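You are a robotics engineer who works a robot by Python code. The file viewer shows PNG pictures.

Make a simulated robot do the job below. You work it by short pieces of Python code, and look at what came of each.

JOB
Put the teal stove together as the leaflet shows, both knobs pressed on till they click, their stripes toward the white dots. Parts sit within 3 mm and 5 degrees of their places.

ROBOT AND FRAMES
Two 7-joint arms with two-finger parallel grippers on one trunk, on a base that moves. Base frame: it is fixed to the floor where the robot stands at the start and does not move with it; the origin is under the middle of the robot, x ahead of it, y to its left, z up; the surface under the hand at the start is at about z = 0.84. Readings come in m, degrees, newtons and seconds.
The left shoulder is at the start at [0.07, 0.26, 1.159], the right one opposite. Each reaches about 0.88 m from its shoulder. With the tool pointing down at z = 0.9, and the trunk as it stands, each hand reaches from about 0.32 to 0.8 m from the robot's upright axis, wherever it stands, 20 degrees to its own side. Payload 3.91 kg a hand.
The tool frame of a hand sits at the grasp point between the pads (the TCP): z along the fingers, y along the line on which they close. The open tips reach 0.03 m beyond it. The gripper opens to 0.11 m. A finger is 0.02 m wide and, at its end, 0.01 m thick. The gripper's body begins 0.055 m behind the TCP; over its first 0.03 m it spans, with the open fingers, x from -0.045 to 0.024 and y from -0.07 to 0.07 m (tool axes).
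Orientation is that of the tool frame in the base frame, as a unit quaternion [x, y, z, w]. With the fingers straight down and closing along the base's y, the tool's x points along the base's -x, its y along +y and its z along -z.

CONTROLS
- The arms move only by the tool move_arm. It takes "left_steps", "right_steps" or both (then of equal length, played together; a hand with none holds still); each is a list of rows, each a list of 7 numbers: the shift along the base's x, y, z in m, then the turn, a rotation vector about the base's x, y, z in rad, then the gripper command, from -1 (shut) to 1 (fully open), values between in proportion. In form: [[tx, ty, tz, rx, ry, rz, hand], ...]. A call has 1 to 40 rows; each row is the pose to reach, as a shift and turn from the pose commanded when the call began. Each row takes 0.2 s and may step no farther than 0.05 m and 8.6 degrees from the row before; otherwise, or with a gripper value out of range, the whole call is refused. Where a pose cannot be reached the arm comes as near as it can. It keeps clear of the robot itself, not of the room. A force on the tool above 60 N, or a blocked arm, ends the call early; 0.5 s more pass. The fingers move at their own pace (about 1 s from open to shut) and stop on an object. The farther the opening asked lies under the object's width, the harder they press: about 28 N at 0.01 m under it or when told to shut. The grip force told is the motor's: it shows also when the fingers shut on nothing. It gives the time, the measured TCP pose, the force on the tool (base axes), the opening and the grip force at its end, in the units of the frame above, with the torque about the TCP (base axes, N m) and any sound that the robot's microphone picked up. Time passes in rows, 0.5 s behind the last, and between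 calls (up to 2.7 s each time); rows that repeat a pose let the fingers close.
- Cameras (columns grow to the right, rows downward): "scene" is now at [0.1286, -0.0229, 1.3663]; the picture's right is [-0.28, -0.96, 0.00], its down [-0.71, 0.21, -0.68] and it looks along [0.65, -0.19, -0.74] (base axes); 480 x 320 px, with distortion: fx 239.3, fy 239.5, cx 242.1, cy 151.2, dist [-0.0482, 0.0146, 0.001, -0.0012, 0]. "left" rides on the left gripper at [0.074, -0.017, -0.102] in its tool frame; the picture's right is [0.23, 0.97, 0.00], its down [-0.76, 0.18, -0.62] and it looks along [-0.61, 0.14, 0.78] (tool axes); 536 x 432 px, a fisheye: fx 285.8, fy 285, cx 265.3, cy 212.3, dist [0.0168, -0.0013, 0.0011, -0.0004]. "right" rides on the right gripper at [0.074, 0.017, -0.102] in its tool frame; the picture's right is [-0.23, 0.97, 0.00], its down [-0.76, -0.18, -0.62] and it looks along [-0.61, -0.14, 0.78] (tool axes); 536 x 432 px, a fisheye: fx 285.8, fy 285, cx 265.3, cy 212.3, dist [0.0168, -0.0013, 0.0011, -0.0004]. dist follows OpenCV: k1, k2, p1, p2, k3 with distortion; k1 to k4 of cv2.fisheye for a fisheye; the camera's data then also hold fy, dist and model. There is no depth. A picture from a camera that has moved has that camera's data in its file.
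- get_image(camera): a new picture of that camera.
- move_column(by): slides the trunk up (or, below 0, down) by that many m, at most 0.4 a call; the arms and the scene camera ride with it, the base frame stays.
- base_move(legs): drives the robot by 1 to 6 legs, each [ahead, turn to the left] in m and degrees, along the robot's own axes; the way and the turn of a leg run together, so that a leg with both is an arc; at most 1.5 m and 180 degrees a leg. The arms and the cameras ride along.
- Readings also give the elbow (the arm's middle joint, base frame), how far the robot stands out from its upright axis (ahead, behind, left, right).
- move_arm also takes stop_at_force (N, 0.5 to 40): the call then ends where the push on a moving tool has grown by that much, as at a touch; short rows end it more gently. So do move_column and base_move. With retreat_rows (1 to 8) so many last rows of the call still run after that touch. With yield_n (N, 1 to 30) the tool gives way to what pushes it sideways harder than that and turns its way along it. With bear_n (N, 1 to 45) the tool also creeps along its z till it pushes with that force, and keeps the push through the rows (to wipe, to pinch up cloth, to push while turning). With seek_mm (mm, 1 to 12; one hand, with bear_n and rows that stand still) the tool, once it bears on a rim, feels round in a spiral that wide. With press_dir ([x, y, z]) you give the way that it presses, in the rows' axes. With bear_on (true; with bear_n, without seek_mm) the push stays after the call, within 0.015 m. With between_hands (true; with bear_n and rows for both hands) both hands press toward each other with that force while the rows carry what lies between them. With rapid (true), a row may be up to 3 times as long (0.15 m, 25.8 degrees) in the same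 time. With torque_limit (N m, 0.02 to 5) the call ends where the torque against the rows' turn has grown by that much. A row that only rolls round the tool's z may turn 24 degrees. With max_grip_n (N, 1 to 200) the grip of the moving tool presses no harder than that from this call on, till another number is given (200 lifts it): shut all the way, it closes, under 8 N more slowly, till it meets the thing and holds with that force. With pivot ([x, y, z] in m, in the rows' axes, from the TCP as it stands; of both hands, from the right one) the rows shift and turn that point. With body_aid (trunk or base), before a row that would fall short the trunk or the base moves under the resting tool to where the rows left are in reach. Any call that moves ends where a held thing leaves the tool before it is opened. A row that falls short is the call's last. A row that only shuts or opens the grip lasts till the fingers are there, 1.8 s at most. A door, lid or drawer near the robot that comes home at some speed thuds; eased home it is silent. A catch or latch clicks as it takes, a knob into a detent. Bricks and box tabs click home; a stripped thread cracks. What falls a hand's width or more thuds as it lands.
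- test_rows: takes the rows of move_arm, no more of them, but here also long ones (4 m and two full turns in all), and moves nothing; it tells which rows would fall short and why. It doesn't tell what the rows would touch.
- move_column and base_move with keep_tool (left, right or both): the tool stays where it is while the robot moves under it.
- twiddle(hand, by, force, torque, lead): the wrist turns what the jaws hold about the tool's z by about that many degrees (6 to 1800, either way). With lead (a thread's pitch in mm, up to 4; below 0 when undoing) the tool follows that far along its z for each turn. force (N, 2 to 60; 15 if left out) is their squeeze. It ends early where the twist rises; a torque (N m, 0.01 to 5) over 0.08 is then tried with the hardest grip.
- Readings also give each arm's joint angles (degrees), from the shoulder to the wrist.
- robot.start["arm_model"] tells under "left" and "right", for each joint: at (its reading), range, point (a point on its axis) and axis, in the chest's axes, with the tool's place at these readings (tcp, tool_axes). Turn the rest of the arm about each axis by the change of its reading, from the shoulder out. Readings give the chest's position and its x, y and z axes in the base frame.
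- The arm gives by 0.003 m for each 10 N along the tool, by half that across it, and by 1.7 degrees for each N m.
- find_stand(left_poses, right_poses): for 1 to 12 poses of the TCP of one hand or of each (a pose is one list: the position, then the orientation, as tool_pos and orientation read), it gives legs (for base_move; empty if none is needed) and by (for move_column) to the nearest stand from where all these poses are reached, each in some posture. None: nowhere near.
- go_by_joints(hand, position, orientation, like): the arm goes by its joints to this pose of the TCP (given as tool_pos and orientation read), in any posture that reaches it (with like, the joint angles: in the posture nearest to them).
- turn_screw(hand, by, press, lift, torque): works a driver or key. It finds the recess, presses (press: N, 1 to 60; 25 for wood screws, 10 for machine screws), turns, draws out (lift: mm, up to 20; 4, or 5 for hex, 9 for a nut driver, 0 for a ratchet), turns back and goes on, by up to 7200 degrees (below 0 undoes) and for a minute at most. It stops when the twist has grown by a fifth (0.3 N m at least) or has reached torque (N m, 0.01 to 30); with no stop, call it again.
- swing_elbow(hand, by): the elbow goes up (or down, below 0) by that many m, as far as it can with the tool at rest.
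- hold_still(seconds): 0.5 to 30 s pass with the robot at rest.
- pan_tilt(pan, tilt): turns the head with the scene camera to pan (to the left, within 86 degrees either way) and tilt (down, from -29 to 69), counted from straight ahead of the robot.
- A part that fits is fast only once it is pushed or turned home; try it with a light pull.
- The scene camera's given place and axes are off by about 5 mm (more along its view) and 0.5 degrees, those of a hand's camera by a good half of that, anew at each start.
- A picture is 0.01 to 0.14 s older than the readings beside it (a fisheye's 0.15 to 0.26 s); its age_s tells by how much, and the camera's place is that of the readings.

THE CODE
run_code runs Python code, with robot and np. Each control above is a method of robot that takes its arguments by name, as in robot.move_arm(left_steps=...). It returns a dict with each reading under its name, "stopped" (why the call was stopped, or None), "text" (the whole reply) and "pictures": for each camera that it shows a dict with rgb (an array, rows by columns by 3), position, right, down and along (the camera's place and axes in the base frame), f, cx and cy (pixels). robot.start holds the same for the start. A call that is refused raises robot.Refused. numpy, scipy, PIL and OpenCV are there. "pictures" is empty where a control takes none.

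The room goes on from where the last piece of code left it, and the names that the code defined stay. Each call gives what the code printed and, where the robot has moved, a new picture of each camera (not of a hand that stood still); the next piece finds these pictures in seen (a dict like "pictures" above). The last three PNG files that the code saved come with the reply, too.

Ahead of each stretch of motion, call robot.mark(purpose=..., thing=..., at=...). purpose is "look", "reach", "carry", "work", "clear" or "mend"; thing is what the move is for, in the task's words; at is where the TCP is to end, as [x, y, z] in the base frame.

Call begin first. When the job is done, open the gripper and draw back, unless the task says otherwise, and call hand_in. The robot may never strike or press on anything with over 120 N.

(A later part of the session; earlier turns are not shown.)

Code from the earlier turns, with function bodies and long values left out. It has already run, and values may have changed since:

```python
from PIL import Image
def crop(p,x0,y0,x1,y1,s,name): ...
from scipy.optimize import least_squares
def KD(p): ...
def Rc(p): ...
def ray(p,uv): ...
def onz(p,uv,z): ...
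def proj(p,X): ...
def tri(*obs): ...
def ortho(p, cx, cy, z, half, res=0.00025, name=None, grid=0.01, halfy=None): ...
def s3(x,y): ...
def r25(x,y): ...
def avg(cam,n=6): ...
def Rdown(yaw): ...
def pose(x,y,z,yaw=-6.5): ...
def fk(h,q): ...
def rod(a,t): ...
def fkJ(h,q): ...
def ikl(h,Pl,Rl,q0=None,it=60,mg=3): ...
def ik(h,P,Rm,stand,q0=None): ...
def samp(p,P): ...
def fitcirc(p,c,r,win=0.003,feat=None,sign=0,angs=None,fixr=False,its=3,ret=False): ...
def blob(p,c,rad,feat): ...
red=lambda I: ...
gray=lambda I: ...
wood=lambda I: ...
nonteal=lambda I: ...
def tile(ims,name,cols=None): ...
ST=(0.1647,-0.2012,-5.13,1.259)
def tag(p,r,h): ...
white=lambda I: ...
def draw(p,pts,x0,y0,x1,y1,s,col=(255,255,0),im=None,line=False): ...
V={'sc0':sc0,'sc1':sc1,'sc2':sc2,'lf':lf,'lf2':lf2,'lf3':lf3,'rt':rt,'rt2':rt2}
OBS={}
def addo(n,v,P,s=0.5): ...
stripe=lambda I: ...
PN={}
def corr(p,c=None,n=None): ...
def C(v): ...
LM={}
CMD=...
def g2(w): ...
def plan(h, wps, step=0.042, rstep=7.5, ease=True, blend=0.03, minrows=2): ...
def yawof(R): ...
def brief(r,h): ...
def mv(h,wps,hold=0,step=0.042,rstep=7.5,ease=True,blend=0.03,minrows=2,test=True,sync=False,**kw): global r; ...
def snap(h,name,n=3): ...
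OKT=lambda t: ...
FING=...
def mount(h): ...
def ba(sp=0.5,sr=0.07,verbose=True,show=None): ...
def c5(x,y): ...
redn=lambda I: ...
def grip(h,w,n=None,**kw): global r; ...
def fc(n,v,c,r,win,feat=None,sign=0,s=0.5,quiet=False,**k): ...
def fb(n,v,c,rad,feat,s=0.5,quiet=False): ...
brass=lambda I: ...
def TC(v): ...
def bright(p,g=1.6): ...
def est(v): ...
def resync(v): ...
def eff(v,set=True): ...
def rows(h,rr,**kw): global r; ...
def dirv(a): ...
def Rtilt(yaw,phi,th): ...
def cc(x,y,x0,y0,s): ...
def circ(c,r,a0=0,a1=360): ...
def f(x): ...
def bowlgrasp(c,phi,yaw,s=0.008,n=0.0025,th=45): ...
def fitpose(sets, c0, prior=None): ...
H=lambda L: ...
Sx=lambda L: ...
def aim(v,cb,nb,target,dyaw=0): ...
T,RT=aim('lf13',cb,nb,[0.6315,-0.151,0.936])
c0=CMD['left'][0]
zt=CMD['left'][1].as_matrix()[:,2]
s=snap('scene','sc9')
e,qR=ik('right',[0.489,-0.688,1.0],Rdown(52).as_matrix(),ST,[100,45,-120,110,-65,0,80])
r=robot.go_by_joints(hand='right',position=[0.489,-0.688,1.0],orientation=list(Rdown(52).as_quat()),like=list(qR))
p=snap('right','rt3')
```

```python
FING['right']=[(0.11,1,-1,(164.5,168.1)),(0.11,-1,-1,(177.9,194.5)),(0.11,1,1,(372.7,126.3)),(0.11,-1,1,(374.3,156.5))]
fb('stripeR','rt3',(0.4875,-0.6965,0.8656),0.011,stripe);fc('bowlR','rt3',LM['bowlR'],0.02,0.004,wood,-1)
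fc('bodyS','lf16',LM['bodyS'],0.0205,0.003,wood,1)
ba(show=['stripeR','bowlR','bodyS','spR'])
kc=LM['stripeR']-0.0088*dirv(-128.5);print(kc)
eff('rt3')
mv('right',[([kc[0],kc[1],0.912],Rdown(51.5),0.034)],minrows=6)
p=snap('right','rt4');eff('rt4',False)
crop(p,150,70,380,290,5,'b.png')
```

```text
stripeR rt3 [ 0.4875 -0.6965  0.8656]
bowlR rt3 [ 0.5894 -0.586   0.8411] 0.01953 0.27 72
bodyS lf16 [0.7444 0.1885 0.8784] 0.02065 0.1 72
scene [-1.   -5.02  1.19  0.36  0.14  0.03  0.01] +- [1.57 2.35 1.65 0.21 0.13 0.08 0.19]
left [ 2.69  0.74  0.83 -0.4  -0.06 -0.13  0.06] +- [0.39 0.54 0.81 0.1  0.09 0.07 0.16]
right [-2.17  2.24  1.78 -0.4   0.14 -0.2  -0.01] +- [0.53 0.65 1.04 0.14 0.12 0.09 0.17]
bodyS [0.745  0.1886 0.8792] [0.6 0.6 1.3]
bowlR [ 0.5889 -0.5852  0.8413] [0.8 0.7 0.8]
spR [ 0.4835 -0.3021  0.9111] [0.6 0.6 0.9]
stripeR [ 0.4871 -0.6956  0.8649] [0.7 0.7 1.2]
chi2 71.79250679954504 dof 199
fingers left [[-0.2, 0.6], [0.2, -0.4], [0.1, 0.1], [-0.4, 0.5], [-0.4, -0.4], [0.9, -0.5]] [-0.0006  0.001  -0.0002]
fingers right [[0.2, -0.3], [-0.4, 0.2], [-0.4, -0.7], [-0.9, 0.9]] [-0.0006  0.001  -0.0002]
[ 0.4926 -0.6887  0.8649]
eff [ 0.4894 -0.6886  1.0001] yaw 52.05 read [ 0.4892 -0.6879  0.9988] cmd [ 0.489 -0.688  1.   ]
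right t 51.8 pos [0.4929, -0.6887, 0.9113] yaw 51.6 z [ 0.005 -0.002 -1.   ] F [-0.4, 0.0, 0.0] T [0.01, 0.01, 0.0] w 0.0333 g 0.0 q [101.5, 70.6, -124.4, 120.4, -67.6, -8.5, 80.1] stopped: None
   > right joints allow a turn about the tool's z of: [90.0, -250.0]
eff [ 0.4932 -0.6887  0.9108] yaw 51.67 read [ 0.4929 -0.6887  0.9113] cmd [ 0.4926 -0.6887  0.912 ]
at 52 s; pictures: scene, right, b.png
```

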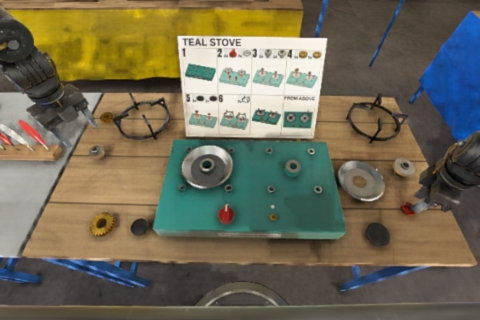

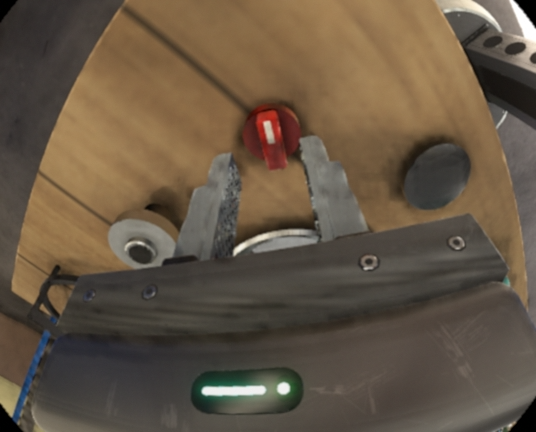

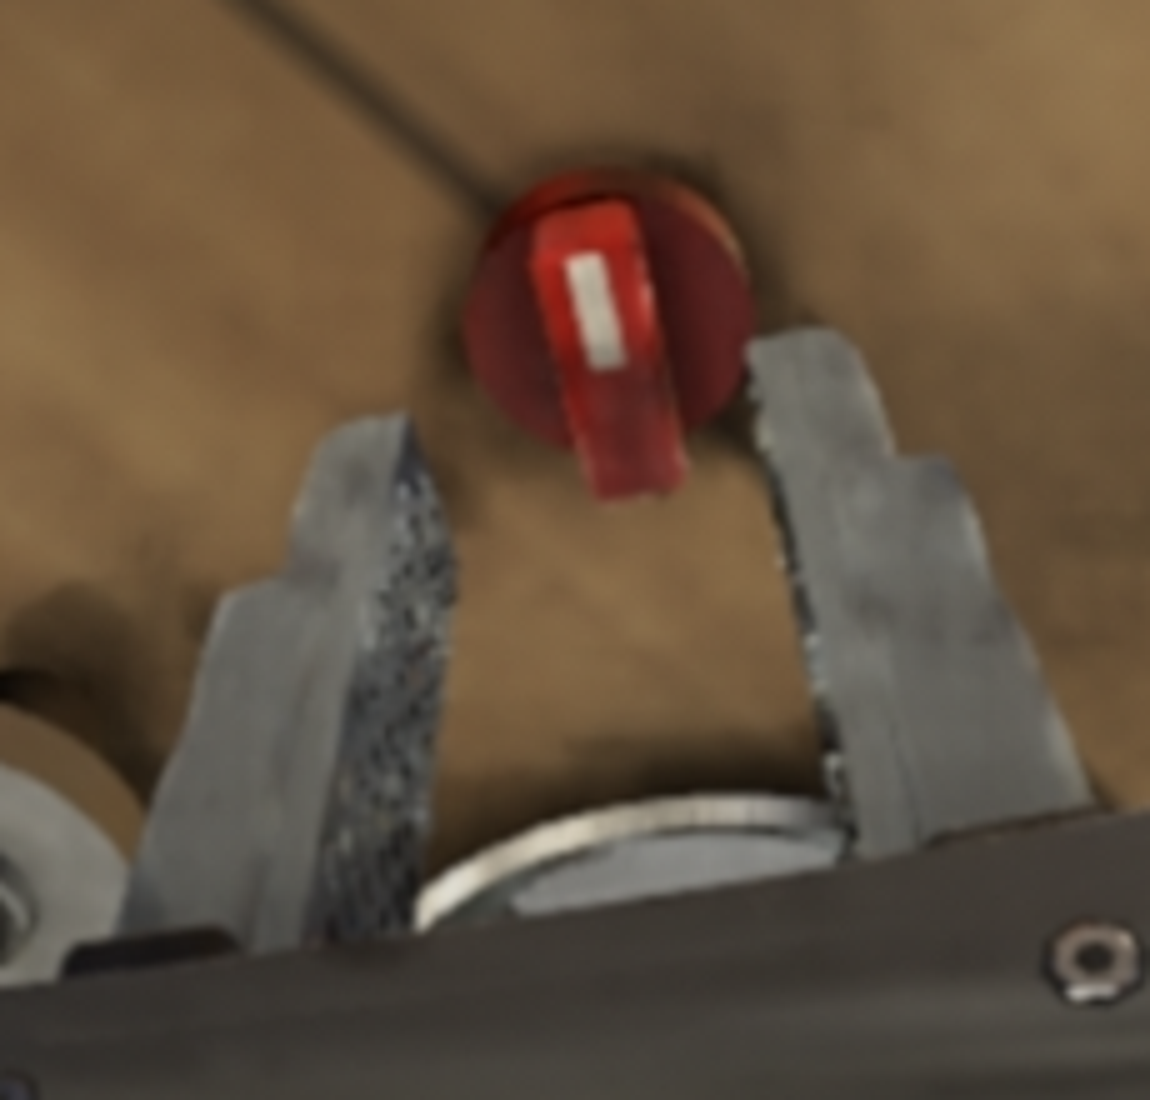

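```python
FING['right']+=[(0.0333,1,-1,c5(409,411)),(0.0333,-1,-1,c5(458,550)),(0.0333,1,1,c5(746,343))]
fb('stripeR','rt4',LM['stripeR'],0.011,stripe)
fc('bodyB','rt4',(0.604,-0.705,0.879),0.029,0.004,wood,1,angs=range(-200,10,4));fc('bodyB','rt2',(0.604,-0.705,0.879),0.029,0.004,wood,1);fc('bodyB','rt3',(0.604,-0.705,0.879),0.029,0.004,wood,1,angs=range(-260,-60,4))
ba(show=['stripeR','bowlR','bodyB','spR'])
p=C('rt4');z=LM['stripeR'][2];a=onz(p,c5(583,252),z);e=onz(p,c5(639,493),z);ang=np.degrees(np.arctan2(*(a-e)[[1,0]]));print(ang,(a+e)/2)
kc=LM['stripeR']-0.0088*dirv(ang);print(kc, fitcirc(p,(kc[0],kc[1],z-0.0255),0.0185,0.003,redn,-1,angs=range(-200,-55,3)))
assert abs(ang+128.5)<2 and np.hypot(kc[0]-0.4926,kc[1]+0.6887)<0.002
eff('rt4')
mv('right',[([kc[0],kc[1],0.8812],Rdown(ang+180),0.026)],step=0.02)
grip('right',0.0)
p=snap('right','rt5');eff('rt5')
```

```text
stripeR rt4 [ 0.4857 -0.6947  0.8649]
bodyB rt4 [ 0.606  -0.7099  0.879 ] 0.02846 0.98 44
bodyB rt2 [ 0.6052 -0.7111  0.879 ] 0.02837 0.65 42
bodyB rt3 [ 0.5991 -0.7072  0.879 ] 0.02857 0.84 41
scene [-1.1  -4.83  1.18  0.36  0.16  0.06  0.01] +- [1.56 2.34 1.65 0.21 0.13 0.08 0.19]
left [ 2.69  0.82  1.14 -0.39 -0.08 -0.11  0.05] +- [0.39 0.53 0.79 0.1  0.08 0.07 0.16]
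right [-2.23  2.76  1.96 -0.26  0.11 -0.19 -0.  ] +- [0.42 0.58 1.02 0.12 0.11 0.08 0.17]
bodyB [ 0.6015 -0.7105  0.8819] [1.5 0.7 1.7]
bowlR [ 0.5887 -0.5854  0.8412] [0.7 0.7 0.8]
spR [ 0.4833 -0.302   0.911 ] [0.5 0.6 0.9]
stripeR [ 0.4861 -0.6949  0.8652] [0.6 0.5 1.1]
chi2 113.73827670654899 dof 210
fingers left [[0.0, 0.8], [0.0, -0.4], [-0.0, -0.2], [-0.3, 0.6], [-0.5, -0.3], [1.0, -0.8]] [-0.0007  0.0009 -0.0002]
fingers right [[0.6, -0.4], [-0.1, -0.1], [-0.2, -0.7], [-0.7, 0.5], [-0.2, -0.1], [-0.3, 1.5], [0.0, -0.3]] [-0.0007  0.0009 -0.0002]
rt2 [-0.07  0.12 -0.04  0.01  0.01  0.01] {'bodyB': (-0.2, -1.1)}
rt3 [-0.44  0.09  0.28  0.01  0.02  0.01] {'bodyB': (-4.4, 1.4), 'stripeR': (2.2, -0.7)}
-128.84368437296047 [ 0.4911 -0.6881  0.8652]
[ 0.4916 -0.6881  0.8652] (array([ 0.4918, -0.6863,  0.8397]), np.float64(0.01891), np.float64(0.12), 48)
eff [ 0.4934 -0.6888  0.9104] yaw 51.67 read [ 0.4929 -0.6887  0.9113] cmd [ 0.4926 -0.6887  0.912 ]
right t 52.8 pos [0.4899, -0.6864, 0.8842] yaw 51.1 z [ 0.002 -0.004 -1.   ] F [-0.1, -0.8, 0.5] T [0.0, 0.01, -0.01] w 0.0256 g 0.2 q [96.7, 69.6, -125.0, 118.3, -63.3, -11.3, 79.1] stopped: None
   > right joints allow a turn about the tool's z of: [90.0, -250.0]
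right t 53.7 pos [0.4901, -0.6865, 0.8841] yaw 51.1 z [ 0.002 -0.004 -1.   ] F [0.7, -0.4, -0.9] T [0.01, -0.02, 0.01] w 0.0107 g 28.0 q [96.7, 69.6, -125.0, 118.3, -63.3, -11.3, 79.1] stopped: None
   > left_mean force: [0.25, 0.27, 0.3]
   > right_mean force: [0.28, -0.13, -0.05]
   > right joints allow a turn about the tool's z of: [90.0, -250.0]
eff [ 0.4911 -0.6871  0.8836] yaw 51.09 read [ 0.4901 -0.6865  0.8841] cmd [ 0.4916 -0.6881  0.8812]
at 54 s; pictures: scene, right
```

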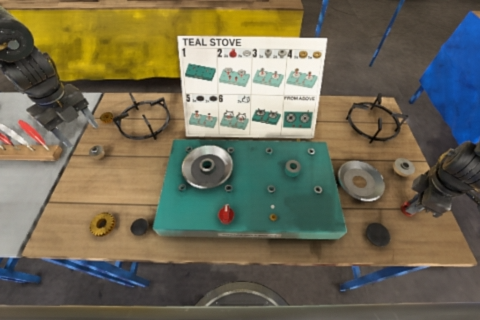

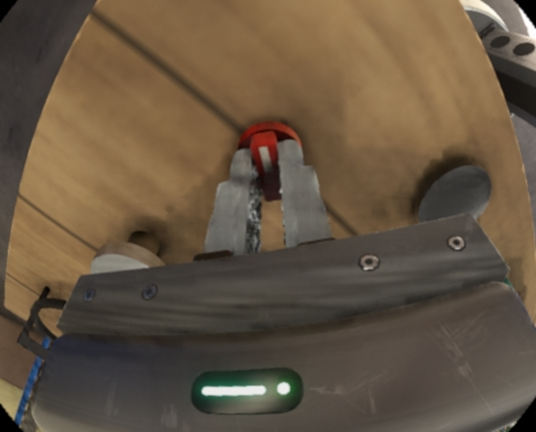

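```python
for v in ('rt2','rt3','rt4'): del OBS[('bodyB',v)]
robot.mark(purpose="carry",thing="right knob",at=[0.483,-0.302,0.97])
mv('right',[([0.505,-0.67,0.96],Rdown(58)),([0.53,-0.53,1.02],Rdown(110)),([0.476,-0.317,1.005],Rdown(173.5))])
p=snap('right','rt6');eff('rt6',False)
for n in ('dotL','dotR'): fb(n,'rt6',LM[n],0.009,lambda I:I[...,2]+I[...,0],0.3)
for n in ['kLFR','kRFL']: fc(n,'rt6',LM[n],0.0095,0.003,nonteal,-1,s=0.4)
fc('spR','rt6',LM['spR'],0.008,0.003,brass,-1,s=0.5)
crop(p,170,20,370,220,5,'a.png')
ba(show=['spR','dotR','dotL','spL'])
q=TC('rt6')
for z in (-0.042,-0.044,-0.046): print(fitcirc(q,(0,0,z),0.0185,0.003,redn,-1,angs=range(-70,75,3)))
tile([ortho(bright(q),0,0,z,0.03,0.0001,grid=0.005) for z in (-0.0325,-0.0185)],'b.png')
```

```text
right t 57.9 pos [0.4754, -0.3159, 1.0034] yaw 173.5 z [-0.002  0.006 -1.   ] F [-0.5, -0.1, 0.1] T [-0.02, -0.01, 0.03] w 0.0107 g 28.6 q [106.0, 6.8, -106.2, 139.1, -68.6, -0.1, 41.3] stopped: None
   > right joints allow a turn about the tool's z of: [130.0, -210.0]
eff [ 0.4788 -0.3166  1.004 ] yaw 173.54 read [ 0.4754 -0.3159  1.0034] cmd [ 0.476 -0.317  1.005]
dotL rt6 [ 0.5224 -0.1886  0.9095]
dotR rt6 [ 0.5119 -0.2999  0.9095]
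kLFR rt6 [ 0.5675 -0.2044  0.9171] 0.00984 0.84 57
kRFL rt6 [ 0.5567 -0.3081  0.9171] 0.00781 0.59 51
spR rt6 [ 0.485  -0.2975  0.911 ] 0.00814 0.23 67
scene [-1.89 -7.43  2.03  0.17  0.13  0.01  0.03] +- [1.54 2.33 1.65 0.21 0.13 0.08 0.19]
left [ 2.5   1.17  0.63 -0.34 -0.06 -0.13  0.13] +- [0.38 0.53 0.79 0.1  0.08 0.07 0.16]
right [-1.91  3.49  2.69 -0.2   0.23 -0.16  0.03] +- [0.4  0.57 0.91 0.12 0.1  0.08 0.17]
dotL [ 0.5234 -0.1949  0.9123] [0.3 0.3 0.7]
dotR [ 0.511  -0.3029  0.9123] [0.4 0.4 0.7]
spL [ 0.4968 -0.1923  0.9132] [0.5 0.4 0.8]
spR [ 0.4842 -0.3003  0.9132] [0.4 0.4 0.8]
chi2 209.31898901967597 dof 217
fingers left [[0.6, 0.8], [0.0, -0.4], [0.1, -0.4], [0.2, 0.7], [-0.6, -0.3], [1.0, -0.9]] [-0.0008  0.0008 -0.0005]
fingers right [[-0.2, -0.3], [-0.9, -0.1], [-0.5, -0.8], [-1.0, 0.4], [-0.7, -0.1], [-0.8, 1.5], [-0.5, -0.4]] [-0.0008  0.0008 -0.0005]
rt [ 0.27 -0.05  0.42 -0.01 -0.04 -0.03] {'dotR': (1.2, 0.4)}
rt3 [-0.57  0.38 -0.01  0.03  0.04  0.01] {'stripeR': (1.0, -0.3)}
rt6 [-0.39 -0.95 -0.27 -0.07  0.    0.05] {'dotL': (0.2, -3.2), 'dotR': (1.1, -0.3), 'kLFR': (-4.5, 1.8), 'kRFL': (-0.6, 1.2)}
sc2 [ 0.05 -0.1  -0.19 -0.03  0.01 -0.02] {'spR': (0.2, -1.1)}
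(array([-0.0013, -0.    , -0.042 ]), np.float64(0.0182), np.float64(0.11), 47)
(array([-0.0023,  0.0002, -0.044 ]), np.float64(0.01849), np.float64(0.12), 47)
(array([-0.0032,  0.0004, -0.046 ]), np.float64(0.01869), np.float64(0.13), 48)
at 58 s; pictures: scene, right, a.png, b.png
```

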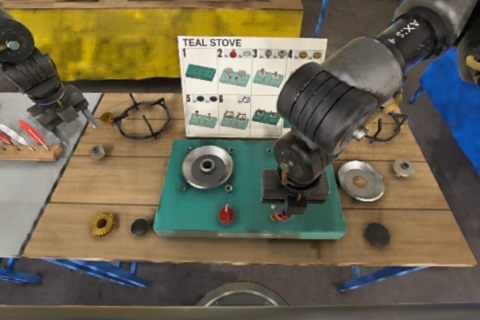

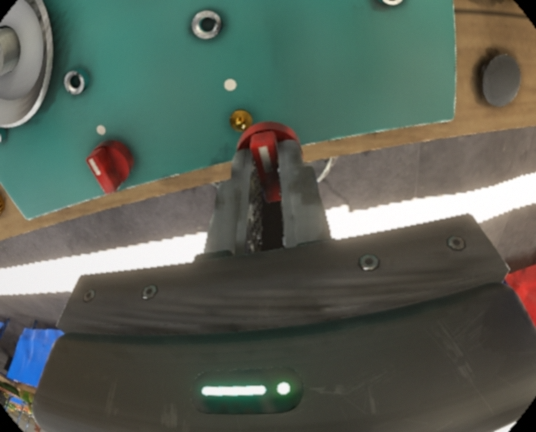

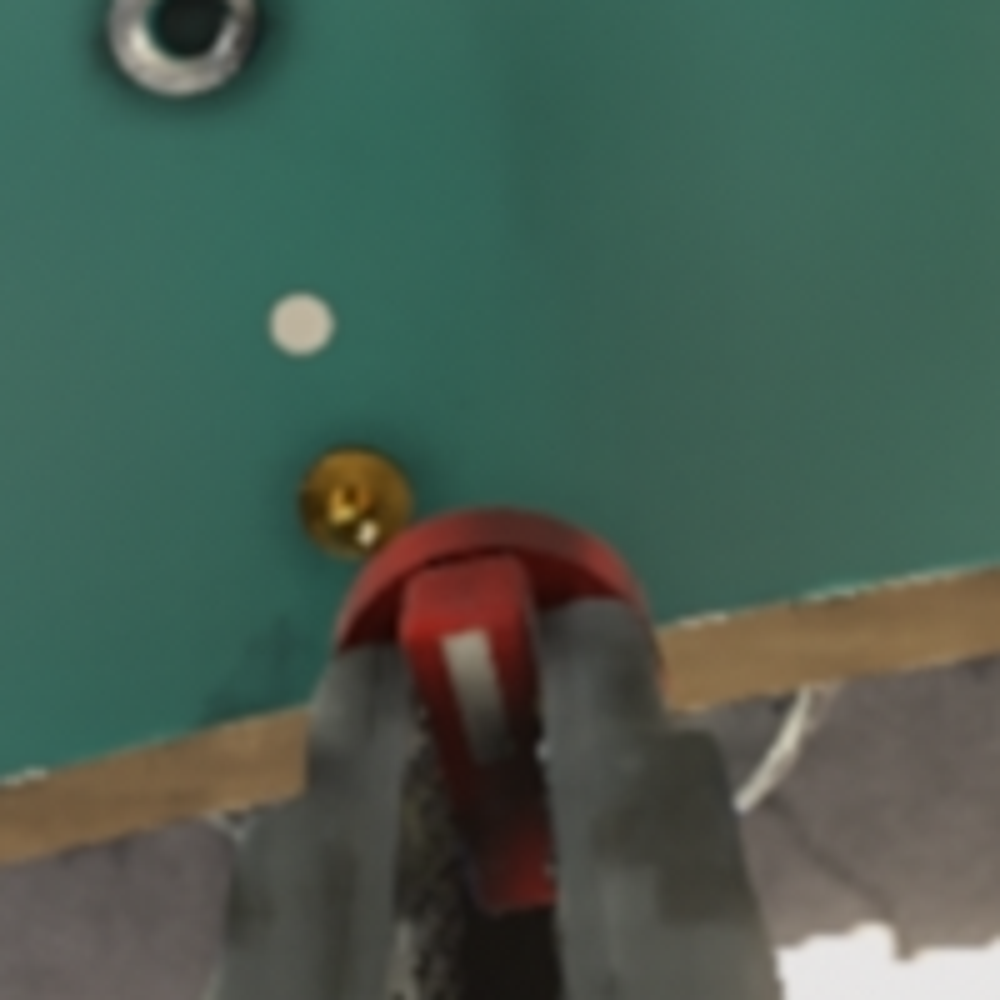

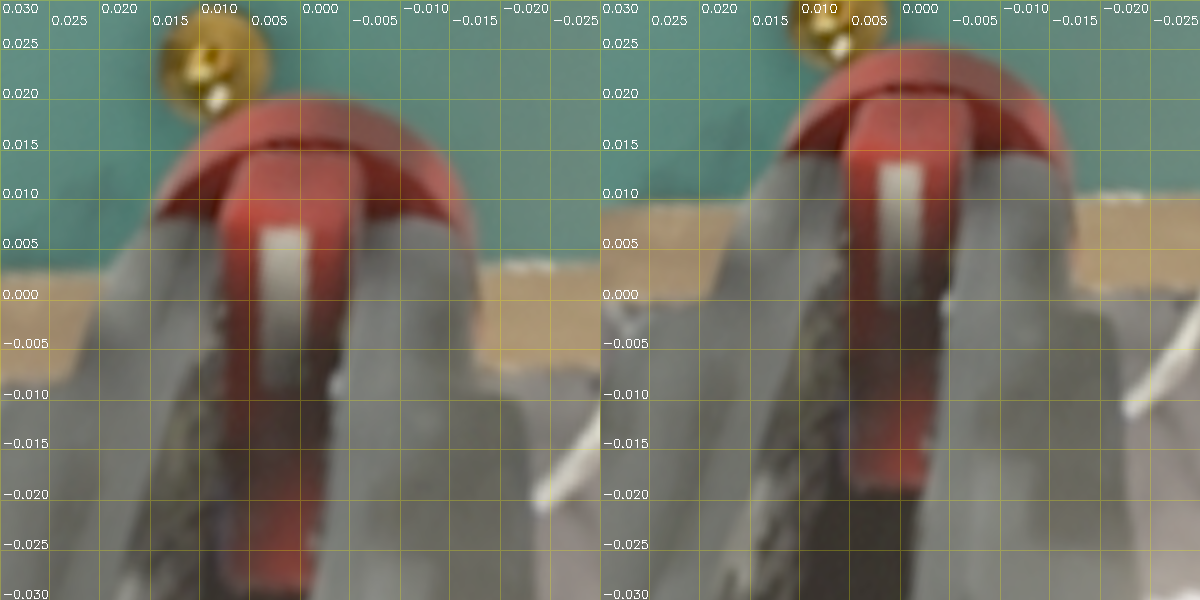

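```python
p=C('rt6')
fc('kLFR','rt6',onz(p,(74,82),0.917),0.0095,0.003,nonteal,-1,s=0.4);fc('kRFL','rt6',onz(p,(206,24),0.917),0.0095,0.003,nonteal,-1,s=0.4)
fc('capB','rt6',onz(p,(502,80),0.848),0.031,0.004,wood,1,s=1.0);fc('capB','rt4',onz(C('rt4'),(437,176),0.848),0.031,0.004,wood,1,s=1.0)
ba(sp=1.0,sr=0.12,show=['spR','dotR','dotL','spL','tubeL','tubeR','capB','bowlR','bodyS'])
for v in PN: print(v,PN[v].round(2))
q=TC('rt6')
for z in (-0.042,-0.044): print(fitcirc(q,(0,0,z),0.0185,0.003,redn,-1,angs=range(-70,75,3)))
print(fitcirc(TC('lf8'),(0,0,-0.0412),0.0185,0.003,redn,-1,angs=range(-70,75,3)),fitcirc(TC('lf7'),(0,0,-0.0412),0.0185,0.003,redn,-1,angs=range(-70,75,3)))
eff('lf8',False);eff('rt6',False);eff('rt5',False);eff('lf5',False)
```

```text
kLFR rt6 [ 0.565  -0.1967  0.917 ] 0.00999 0.25 72
kRFL rt6 [ 0.555 -0.304  0.917] 0.00972 0.07 72
capB rt6 [ 0.4387 -0.5713  0.848 ] 0.03068 0.39 72
capB rt4 [ 0.4351 -0.5701  0.848 ] 0.02994 0.26 72
scene [-2.09 -5.7   1.27  0.34  0.13 -0.02 -0.  ] +- [1.72 2.4  1.84 0.22 0.14 0.11 0.19]
left [ 2.12  0.72  0.88 -0.39  0.09 -0.22 -0.02] +- [0.41 0.61 0.94 0.12 0.1  0.09 0.17]
right [-1.59  2.75  2.57 -0.35  0.03  0.05 -0.12] +- [0.43 0.64 1.01 0.15 0.12 0.1  0.17]
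bodyS [0.745  0.1892 0.8794] [0.9 0.8 1.7]
bowlR [ 0.5888 -0.5843  0.8419] [0.9 0.8 1. ]
capB [ 0.4356 -0.5705  0.8486] [0.8 0.9 1.3]
dotL [ 0.5234 -0.1947  0.9101] [0.5 0.5 0.8]
dotR [ 0.5114 -0.304   0.9101] [0.5 0.5 0.8]
spL [ 0.4968 -0.192   0.9115] [0.6 0.6 0.9]
spR [ 0.4845 -0.3013  0.9115] [0.5 0.5 0.9]
tubeL [ 0.6322 -0.15    0.9314] [0.6 0.7 0.8]
tubeR [ 0.6072 -0.3724  0.9313] [0.6 0.6 0.8]
chi2 94.73203958001815 dof 221
fingers left [[0.4, 0.7], [0.3, -0.3], [0.2, -0.3], [0.3, 0.4], [-0.6, -0.1], [0.9, -0.8]] [-0.0007  0.001   0.0001]
fingers right [[0.4, 0.2], [-0.3, 0.3], [-0.6, -1.1], [-0.9, 0.1], [-0.7, 0.3], [-0.6, 1.7], [-0.3, -0.4]] [-0.0007  0.001   0.0001]
rt6 [-0.18 -2.78 -1.22 -0.18  0.04 -0.29] {'capB': (-0.9, 1.2)}
sc2 [ 0.17  0.   -0.14 -0.04 -0.   -0.02] {'spR': (0.6, -0.9)}
lf [ 0.34 -0.19  0.35 -0.04 -0.06  0.02]
lf2 [-0.12  0.67  0.1   0.07  0.01 -0.  ]
lf3 [-0.16  0.3  -0.26  0.03  0.01 -0.02]
rt [ 0.23 -0.09  0.48 -0.07 -0.05  0.18]
rt2 [-0.34  0.28  0.15  0.01  0.04  0.15]
sc0 [ 0.14 -0.2  -0.09 -0.03 -0.   -0.01]
sc1 [ 0.3   0.2   0.12  0.02 -0.06  0.05]
sc2 [ 0.17  0.   -0.14 -0.04 -0.   -0.02]
lf4 [ 0.11 -0.24  0.1  -0.01 -0.    0.  ]
lf5 [-0.44 -0.01  0.04 -0.    0.02 -0.01]
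lf6 [-0.33  0.72  0.2   0.01  0.01 -0.01]
sc3 [ 0.06 -0.01  0.03 -0.   -0.01  0.  ]
lf7 [ 0.    0.11 -0.23  0.01 -0.01  0.03]
lf10 [-0.67  0.   -0.12  0.01  0.01 -0.1 ]
lf8 [ 0.43  0.53 -0.35  0.05 -0.01  0.08]
lf11 [-0.97  0.02  0.07 -0.    0.03 -0.04]
lf13 [ 0.11  0.45 -0.46  0.03 -0.01  0.08]
sc6 [ 0.   -0.06  0.24 -0.02 -0.01 -0.  ]
lf14 [-0.15  0.31 -0.28  0.02  0.   -0.01]
lf15 [ 1.11 -0.78  1.05 -0.08 -0.02 -0.09]
lf16 [ 0.14  0.02 -0.03  0.   -0.01  0.  ]
rt3 [-0.98  0.77  0.1   0.05  0.04 -0.  ]
rt4 [ 0.74 -0.06  0.2  -0.   -0.03 -0.  ]
rt6 [-0.18 -2.78 -1.22 -0.18  0.04 -0.29]
(array([-0.0009, -0.    , -0.042 ]), np.float64(0.01824), np.float64(0.11), 47)
(array([-0.0019,  0.0002, -0.044 ]), np.float64(0.01849), np.float64(0.11), 47)
(array([ 0.0023,  0.001 , -0.0412]), np.float64(0.01663), np.float64(0.33), 48) (array([ 0.0021,  0.0006, -0.0412]), np.float64(0.01694), np.float64(0.19), 46)
eff [ 0.4955 -0.1919  0.9539] yaw 173.50 read [ 0.495  -0.1915  0.9548] cmd [ 0.495  -0.1915  0.9548]
eff [ 0.4786 -0.3194  1.0028] yaw 173.25 read [ 0.4754 -0.3159  1.0034] cmd [ 0.476 -0.317  1.005]
eff [ 0.4916 -0.6867  0.8835] yaw 51.07 read [ 0.4901 -0.6865  0.8841] cmd [ 0.4916 -0.6881  0.8812]
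eff [0.5344 0.2463 0.88  ] yaw -111.02 read [0.5356 0.2453 0.881 ] cmd [0.535  0.2463 0.8795]
at 58 s; pictures: none, as the robot has not moved
```

```python
def pnp(v,sp=2.0,sr=0.15):
    ns=[n for n,w in OBS if w==v and n in LM];X=np.array([LM[n] for n in ns]);U=np.array([OBS[(n,v)][0] for n in ns]);sg=np.array([OBS[(n,v)][1] for n in ns])[:,None]
    s=least_squares(lambda x:np.r_[((proj(corr(V[v],None,x),X)-U)/sg).ravel(),x/np.array([sp]*3+[sr]*3)],np.zeros(6),loss='soft_l1',f_scale=2);PN[v]=s.x
    print('pnp',v,s.x.round(2),dict(zip(ns,np.abs(proj(C(v),X)-U).max(1).round(1).tolist())))
eff('rt6')
robot.mark(purpose="carry",thing="right knob",at=[0.4856,-0.3014,0.972])
mv('right',[([0.4856,-0.302,0.986],Rdown(173.8)),([0.4856,-0.3014,0.972],)],step=0.02,blend=0.01)
p=snap('right','rt7');PN['rt7']=PN['rt6'].copy();s=snap('scene','sc10')
for n in ('dotL','dotR'): fb(n,'rt7',LM[n],0.008,lambda I:I[...,2]+I[...,0],0.3)
for n in ['kLFR','kRFL']: fc(n,'rt7',LM[n],0.0095,0.004,nonteal,-1,s=0.4)
pnp('rt7');eff('rt7',False)
ortho(bright(TC('rt7')),0.01,0,0.910-eff('rt7',False)[0][2],0.03,0.0001,'a.png',grid=0.005);
```

```text
eff [ 0.4786 -0.3194  1.0028] yaw 173.25 read [ 0.4754 -0.3159  1.0034] cmd [ 0.476 -0.317  1.005]
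right t 59.1 pos [0.4819, -0.2989, 0.9722] yaw 173.7 z [-0.002  0.    -1.   ] F [-0.2, -0.2, -0.4] T [0.0, 0.04, -0.03] w 0.0107 g 28.1 q [101.5, 3.5, -108.6, 134.1, -69.2, -3.7, 39.2] stopped: None
   > right joints allow a turn about the tool's z of: [130.0, -210.0]
dotL rt7 [ 0.5247 -0.201   0.9101]
dotR rt7 [ 0.5113 -0.3082  0.9101]
kLFR rt7 [ 0.5675 -0.2081  0.9179] 0.00956 0.1 72
kRFL rt7 [ 0.5546 -0.3118  0.918 ] 0.00936 0.06 72
pnp rt7 [ 0.6   1.    1.21  0.04 -0.01  0.43] {'dotL': 0.2, 'dotR': 0.1, 'kLFR': 0.2, 'kRFL': 0.3}
eff [ 0.4844 -0.2991  0.9735] yaw 174.04 read [ 0.4819 -0.2989  0.9722] cmd [ 0.4856 -0.3014  0.972 ]
eff [ 0.4844 -0.2991  0.9735] yaw 174.04 read [ 0.4819 -0.2989  0.9722] cmd [ 0.4856 -0.3014  0.972 ]
at 59 s; pictures: scene, right, a.png
```

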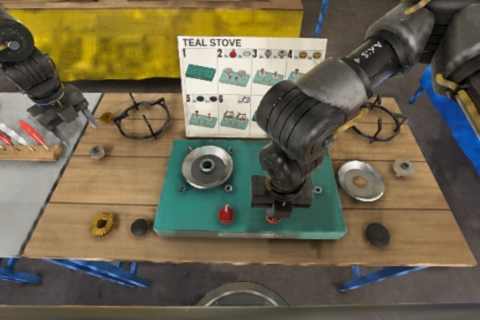

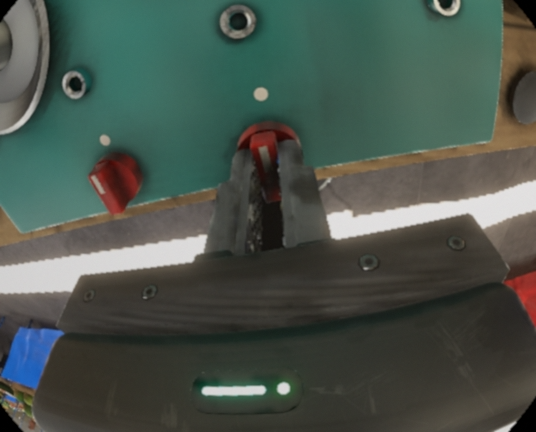

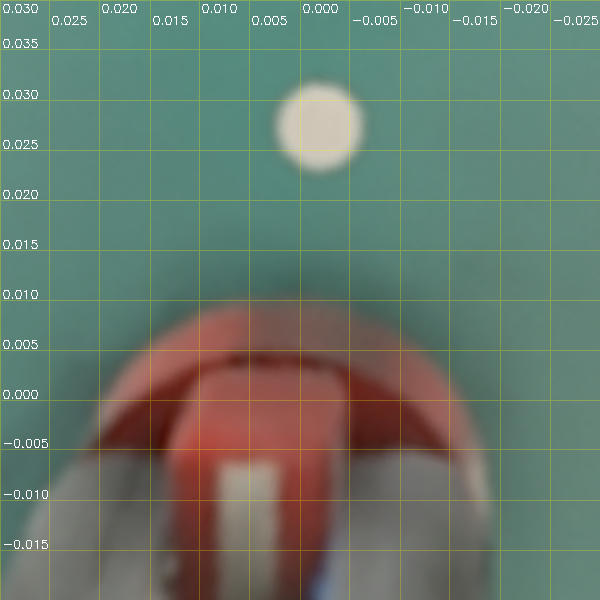

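```python
eff('rt7')
robot.mark(purpose="work",thing="right knob",at=[0.4856,-0.3014,0.955])
mv('right',[([0.4856,-0.3014,0.971],),([0.4856,-0.3014,0.950],)],step=0.004,blend=0.001,ease=False,stop_at_force=12)
p=snap('right','rt8');PN['rt8']=PN['rt7'].copy()
for n in ('dotL','dotR'): fb(n,'rt8',LM[n],0.007,lambda I:I[...,2]+I[...,0],0.3)
for n in ['kLFR','kRFL']: fc(n,'rt8',LM[n],0.0095,0.004,nonteal,-1,s=0.4)
pnp('rt8')
ortho(bright(TC('rt8')),0.01,0,0.910-eff('rt8',False)[0][2],0.03,0.0001,'a.png',grid=0.005);
```

```text
eff [ 0.4844 -0.2991  0.9735] yaw 174.04 read [ 0.4819 -0.2989  0.9722] cmd [ 0.4856 -0.3014  0.972 ]
right t 61.2 pos [0.4838, -0.3014, 0.955] yaw 173.7 z [-0.    -0.002 -1.   ] F [-0.2, -0.4, 0.7] T [-0.03, 0.03, 0.0] w 0.0107 g 27.8 q [99.1, 3.6, -110.2, 132.8, -69.4, -6.1, 37.7] stopped: stopped in row 7 (right hand): the force on the tool changed by as much as was asked; the commanded pose now lies on the row's line, as far along as the tool got
   > right joints allow a turn about the tool's z of: [130.0, -210.0]
   > heard: snap
   > stopped in row 7 (right hand): the force on the tool changed by as much as was asked; the commanded pose now lies on the row's line, as far along as the tool got
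dotL rt8 [ 0.5242 -0.1949  0.9101]
dotR rt8 [ 0.5121 -0.3045  0.9101]
kLFR rt8 [ 0.5679 -0.2016  0.9179] 0.00981 0.14 72
kRFL rt8 [ 0.5562 -0.3078  0.918 ] 0.00952 0.05 72
pnp rt8 [-0.2   1.57  0.89  0.03 -0.01  0.39] {'dotL': 0.2, 'dotR': 0.1, 'kLFR': 0.2, 'kRFL': 0.3}
eff [ 0.485  -0.3007  0.9562] yaw 174.01 read [ 0.4838 -0.3014  0.955 ] cmd [ 0.4838 -0.3014  0.955 ]
at 61 s; pictures: scene, right, a.png
```

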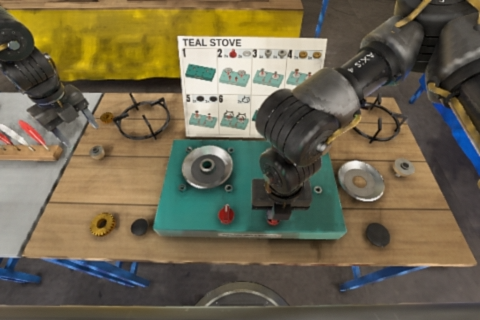

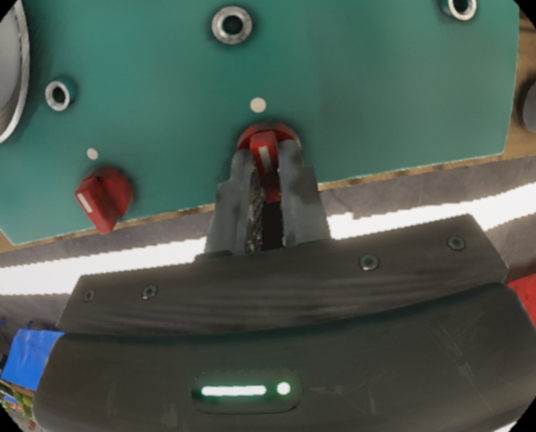

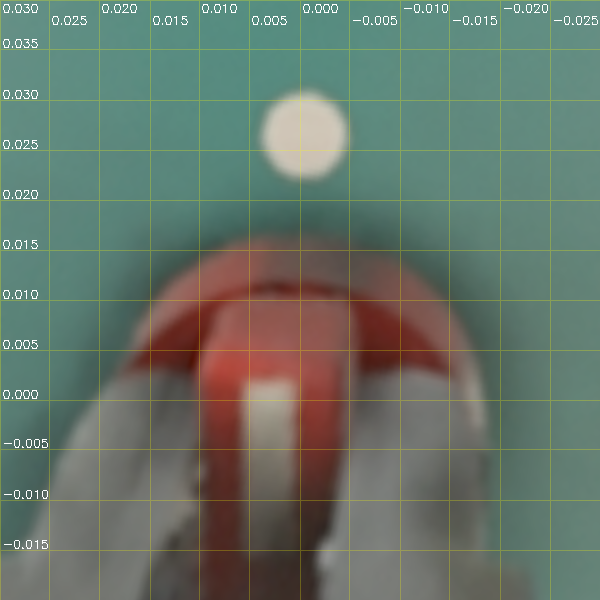

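```python
rows('right',[[0,0,0.002],[0,0,0.002],[0,0,0.002]])
assert r['right_mean force'][2]<-2.5
robot.mark(purpose="clear",thing="right knob",at=[0.486,-0.305,1.0])
grip('right',0.026)
G,RG,zt=bowlgrasp(LM['bowlR'],-128,142,s=0.0075,th=46)
robot.mark(purpose="reach",thing="right drip bowl",at=list(G))
mv('right',[([0.486,-0.304,1.0],),([0.52,-0.5,1.02],Rtilt(158,-128,15)),(G-zt*0.075+[0,0,0.03],Rtilt(142,-128,42),0.016),(G-zt*0.04,RG,0.015),(G-zt*0.02,RG,0.015)],blend=0.022,step=0.038)
p=snap('right','rt9');a,Rt=eff('rt9',False);snap('scene','sc11')
bc=LM['bowlR']
im=draw(C('rt9'),circ((bc[0],bc[1],0.8569),0.0623),110,0,370,260,4,line=True);draw(C('rt9'),circ((bc[0],bc[1],0.8551),0.0666),110,0,370,260,4,im=im,line=True);draw(C('rt9'),circ((bc[0],bc[1],0.8415),0.0205),110,0,370,260,4,im=im,line=True)
Image.fromarray(im).save('a.png')
```

```text
right t 61.9 pos [0.4837, -0.3014, 0.955] yaw 173.6 z [-0.    -0.002 -1.   ] F [2.4, -0.7, -5.6] T [0.02, -0.04, 0.0] w 0.0107 g 28.0 q [99.2, 3.6, -110.1, 133.0, -69.5, -6.2, 38.0] stopped: None
   > left_mean force: [-0.15, 0.07, 0.44]
   > right_mean force: [1.53, -0.51, -5.54]
   > right joints allow a turn about the tool's z of: [130.0, -210.0]
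right t 63.5 pos [0.484, -0.3012, 0.9549] yaw 173.7 z [-0.002  0.    -1.   ] F [-0.3, 0.1, 0.0] T [0.04, 0.0, 0.03] w 0.0255 g 0.0 q [99.1, 3.6, -110.1, 132.8, -69.4, -6.2, 37.7] stopped: None
   > left_mean force: [-0.05, -0.24, 0.21]
   > right_mean force: [0.15, -0.17, 0.28]
   > right joints allow a turn about the tool's z of: [130.0, -210.0]
right t 67.2 pos [0.5311, -0.6569, 0.8893] yaw 142.2 z [ 0.443  0.565 -0.696] F [0.0, 0.2, -0.4] T [0.01, -0.01, 0.0] w 0.0149 g 0.0 q [83.2, 84.6, -124.6, 109.8, -14.0, 14.6, -36.5] stopped: None
   > right joints allow a turn about the tool's z of: [210.0, -130.0]
eff [ 0.5317 -0.6583  0.8895] yaw 142.34 read [ 0.5311 -0.6569  0.8893] cmd [ 0.5316 -0.6576  0.887 ]
at 67 s; pictures: scene, right, a.png
```

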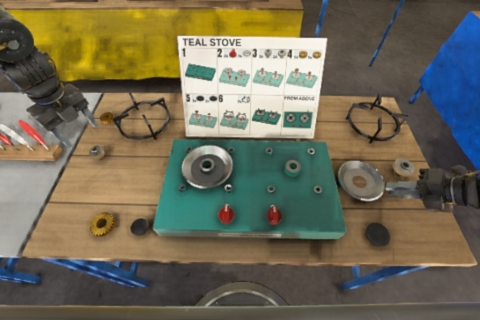

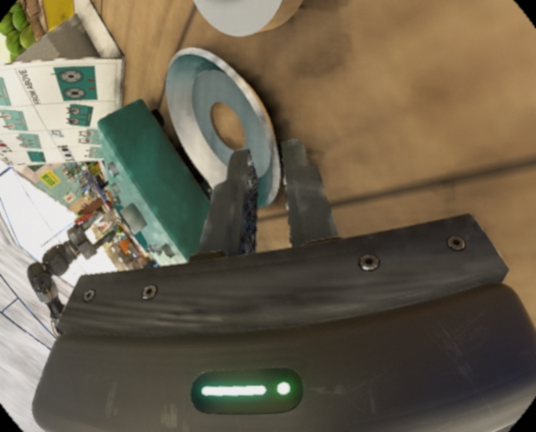

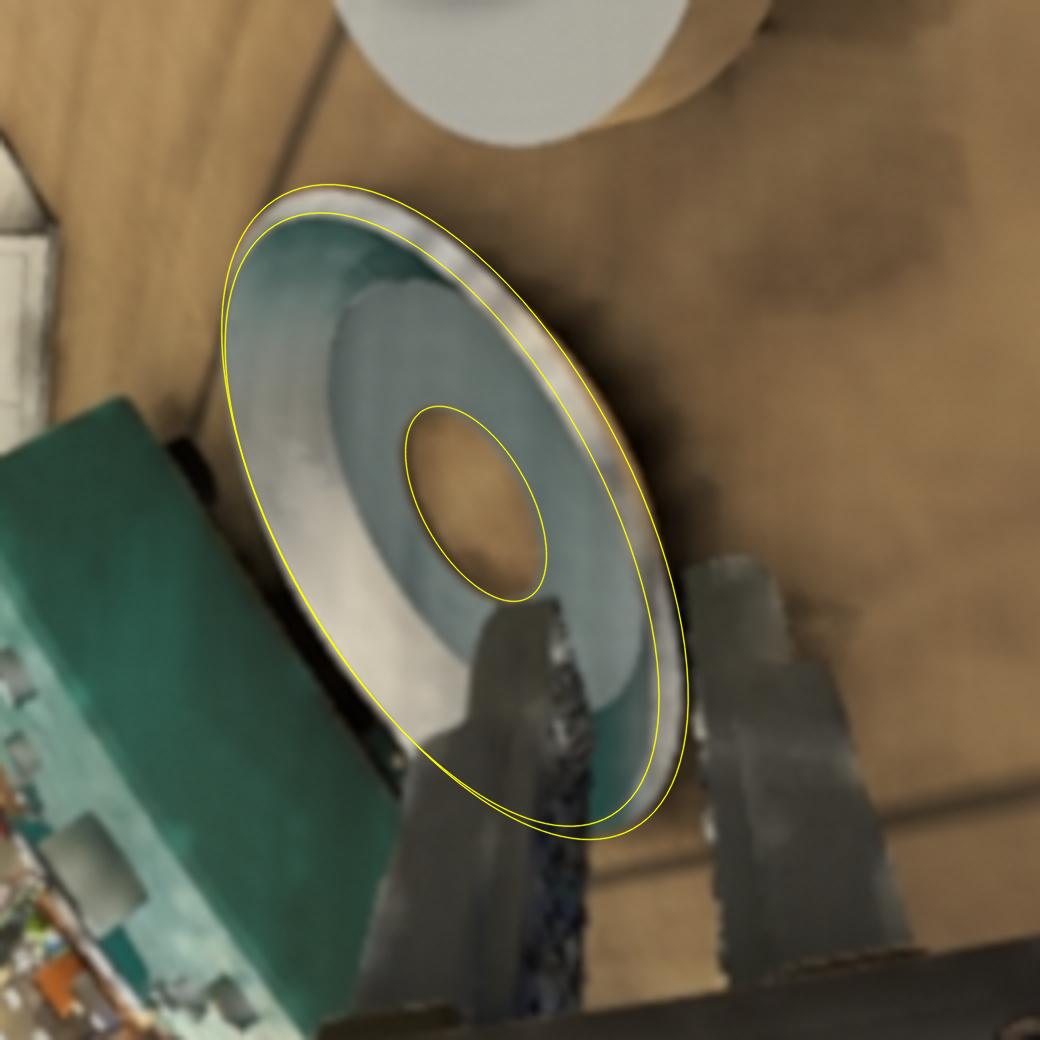

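```python
eff('rt9')
mv('right',[(G-zt*0.011,),(G,)],step=0.005,blend=0.002,ease=False,stop_at_force=4)
grip('right',0.0)
p=snap('right','rt10');a,Rt=eff('rt10')
```

```text
eff [ 0.5317 -0.6583  0.8895] yaw 142.34 read [ 0.5311 -0.6569  0.8893] cmd [ 0.5316 -0.6576  0.887 ]
right t 69.0 pos [0.5411, -0.6456, 0.8751] yaw 142.3 z [ 0.44   0.566 -0.697] F [-0.9, 0.4, 1.1] T [-0.03, 0.05, -0.01] w 0.0149 g 0.0 q [80.4, 81.1, -125.1, 108.6, -10.2, 13.0, -35.5] stopped: stopped in row 5 (right hand): the force on the tool changed by as much as was asked; the commanded pose now lies on the row's line, as far along as the tool got
   > right joints allow a turn about the tool's z of: [200.0, -140.0]
   > stopped in row 5 (right hand): the force on the tool changed by as much as was asked; the commanded pose now lies on the row's line, as far along as the tool got
right t 69.9 pos [0.5415, -0.6452, 0.874] yaw 142.5 z [ 0.447  0.569 -0.691] F [0.8, 0.5, 1.6] T [0.09, -0.21, 0.0] w 0.0044 g 28.3 q [80.2, 81.1, -125.1, 108.4, -9.6, 13.2, -35.7] stopped: None
   > left_mean force: [0.12, -0.37, -0.08]
   > right_mean force: [-0.24, 0.3, 0.8]
   > right joints allow a turn about the tool's z of: [200.0, -140.0]
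eff [ 0.5416 -0.646   0.8734] yaw 142.52 read [ 0.5415 -0.6452  0.874 ] cmd [ 0.5411 -0.6456  0.8751]
at 70 s; pictures: scene, right
```

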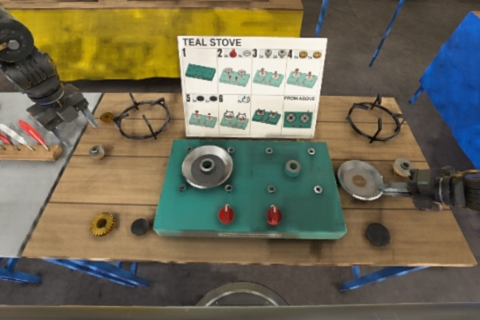

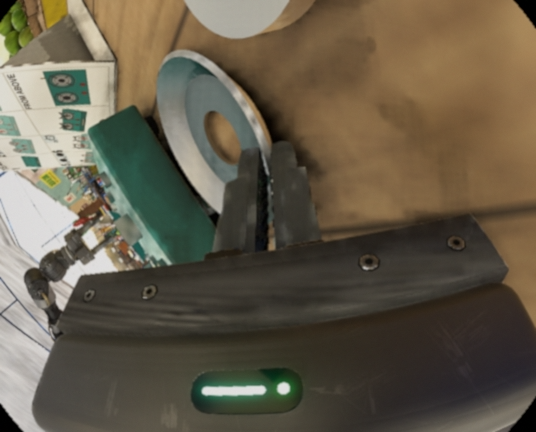

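```python
Gp,Rp,ztp=bowlgrasp(LM['tubeR'],-97,173,n=0,th=47)
robot.mark(purpose="carry",thing="right drip bowl",at=list(Gp+[0,0,0.07]))
c0=CMD['right'][0]
mv('right',[(c0+[0,-0.003,0.118],),(Gp+[0,0,0.119],Rp)],step=0.03,blend=0.035)
p=snap('right','rt11');a,Rt=eff('rt11',False);s=snap('scene','sc12')
crop(p,110,20,310,240,5,'a.png')
crop(s,245,120,345,200,10,'b.png')
```

```text
right t 72.9 pos [0.5968, -0.4533, 0.9911] yaw 173.0 z [ 0.088  0.724 -0.684] F [-0.4, -0.3, -1.2] T [-0.1, 0.01, 0.0] w 0.0043 g 28.1 q [90.2, 59.4, -108.4, 117.0, -33.2, 16.6, -28.5] stopped: None
   > right joints allow a turn about the tool's z of: [200.0, -140.0]
eff [ 0.5981 -0.4535  0.9909] yaw 173.07 read [ 0.5968 -0.4533  0.9911] cmd [ 0.5974 -0.4521  0.9897]
at 73 s; pictures: scene, right, a.png, b.png
```

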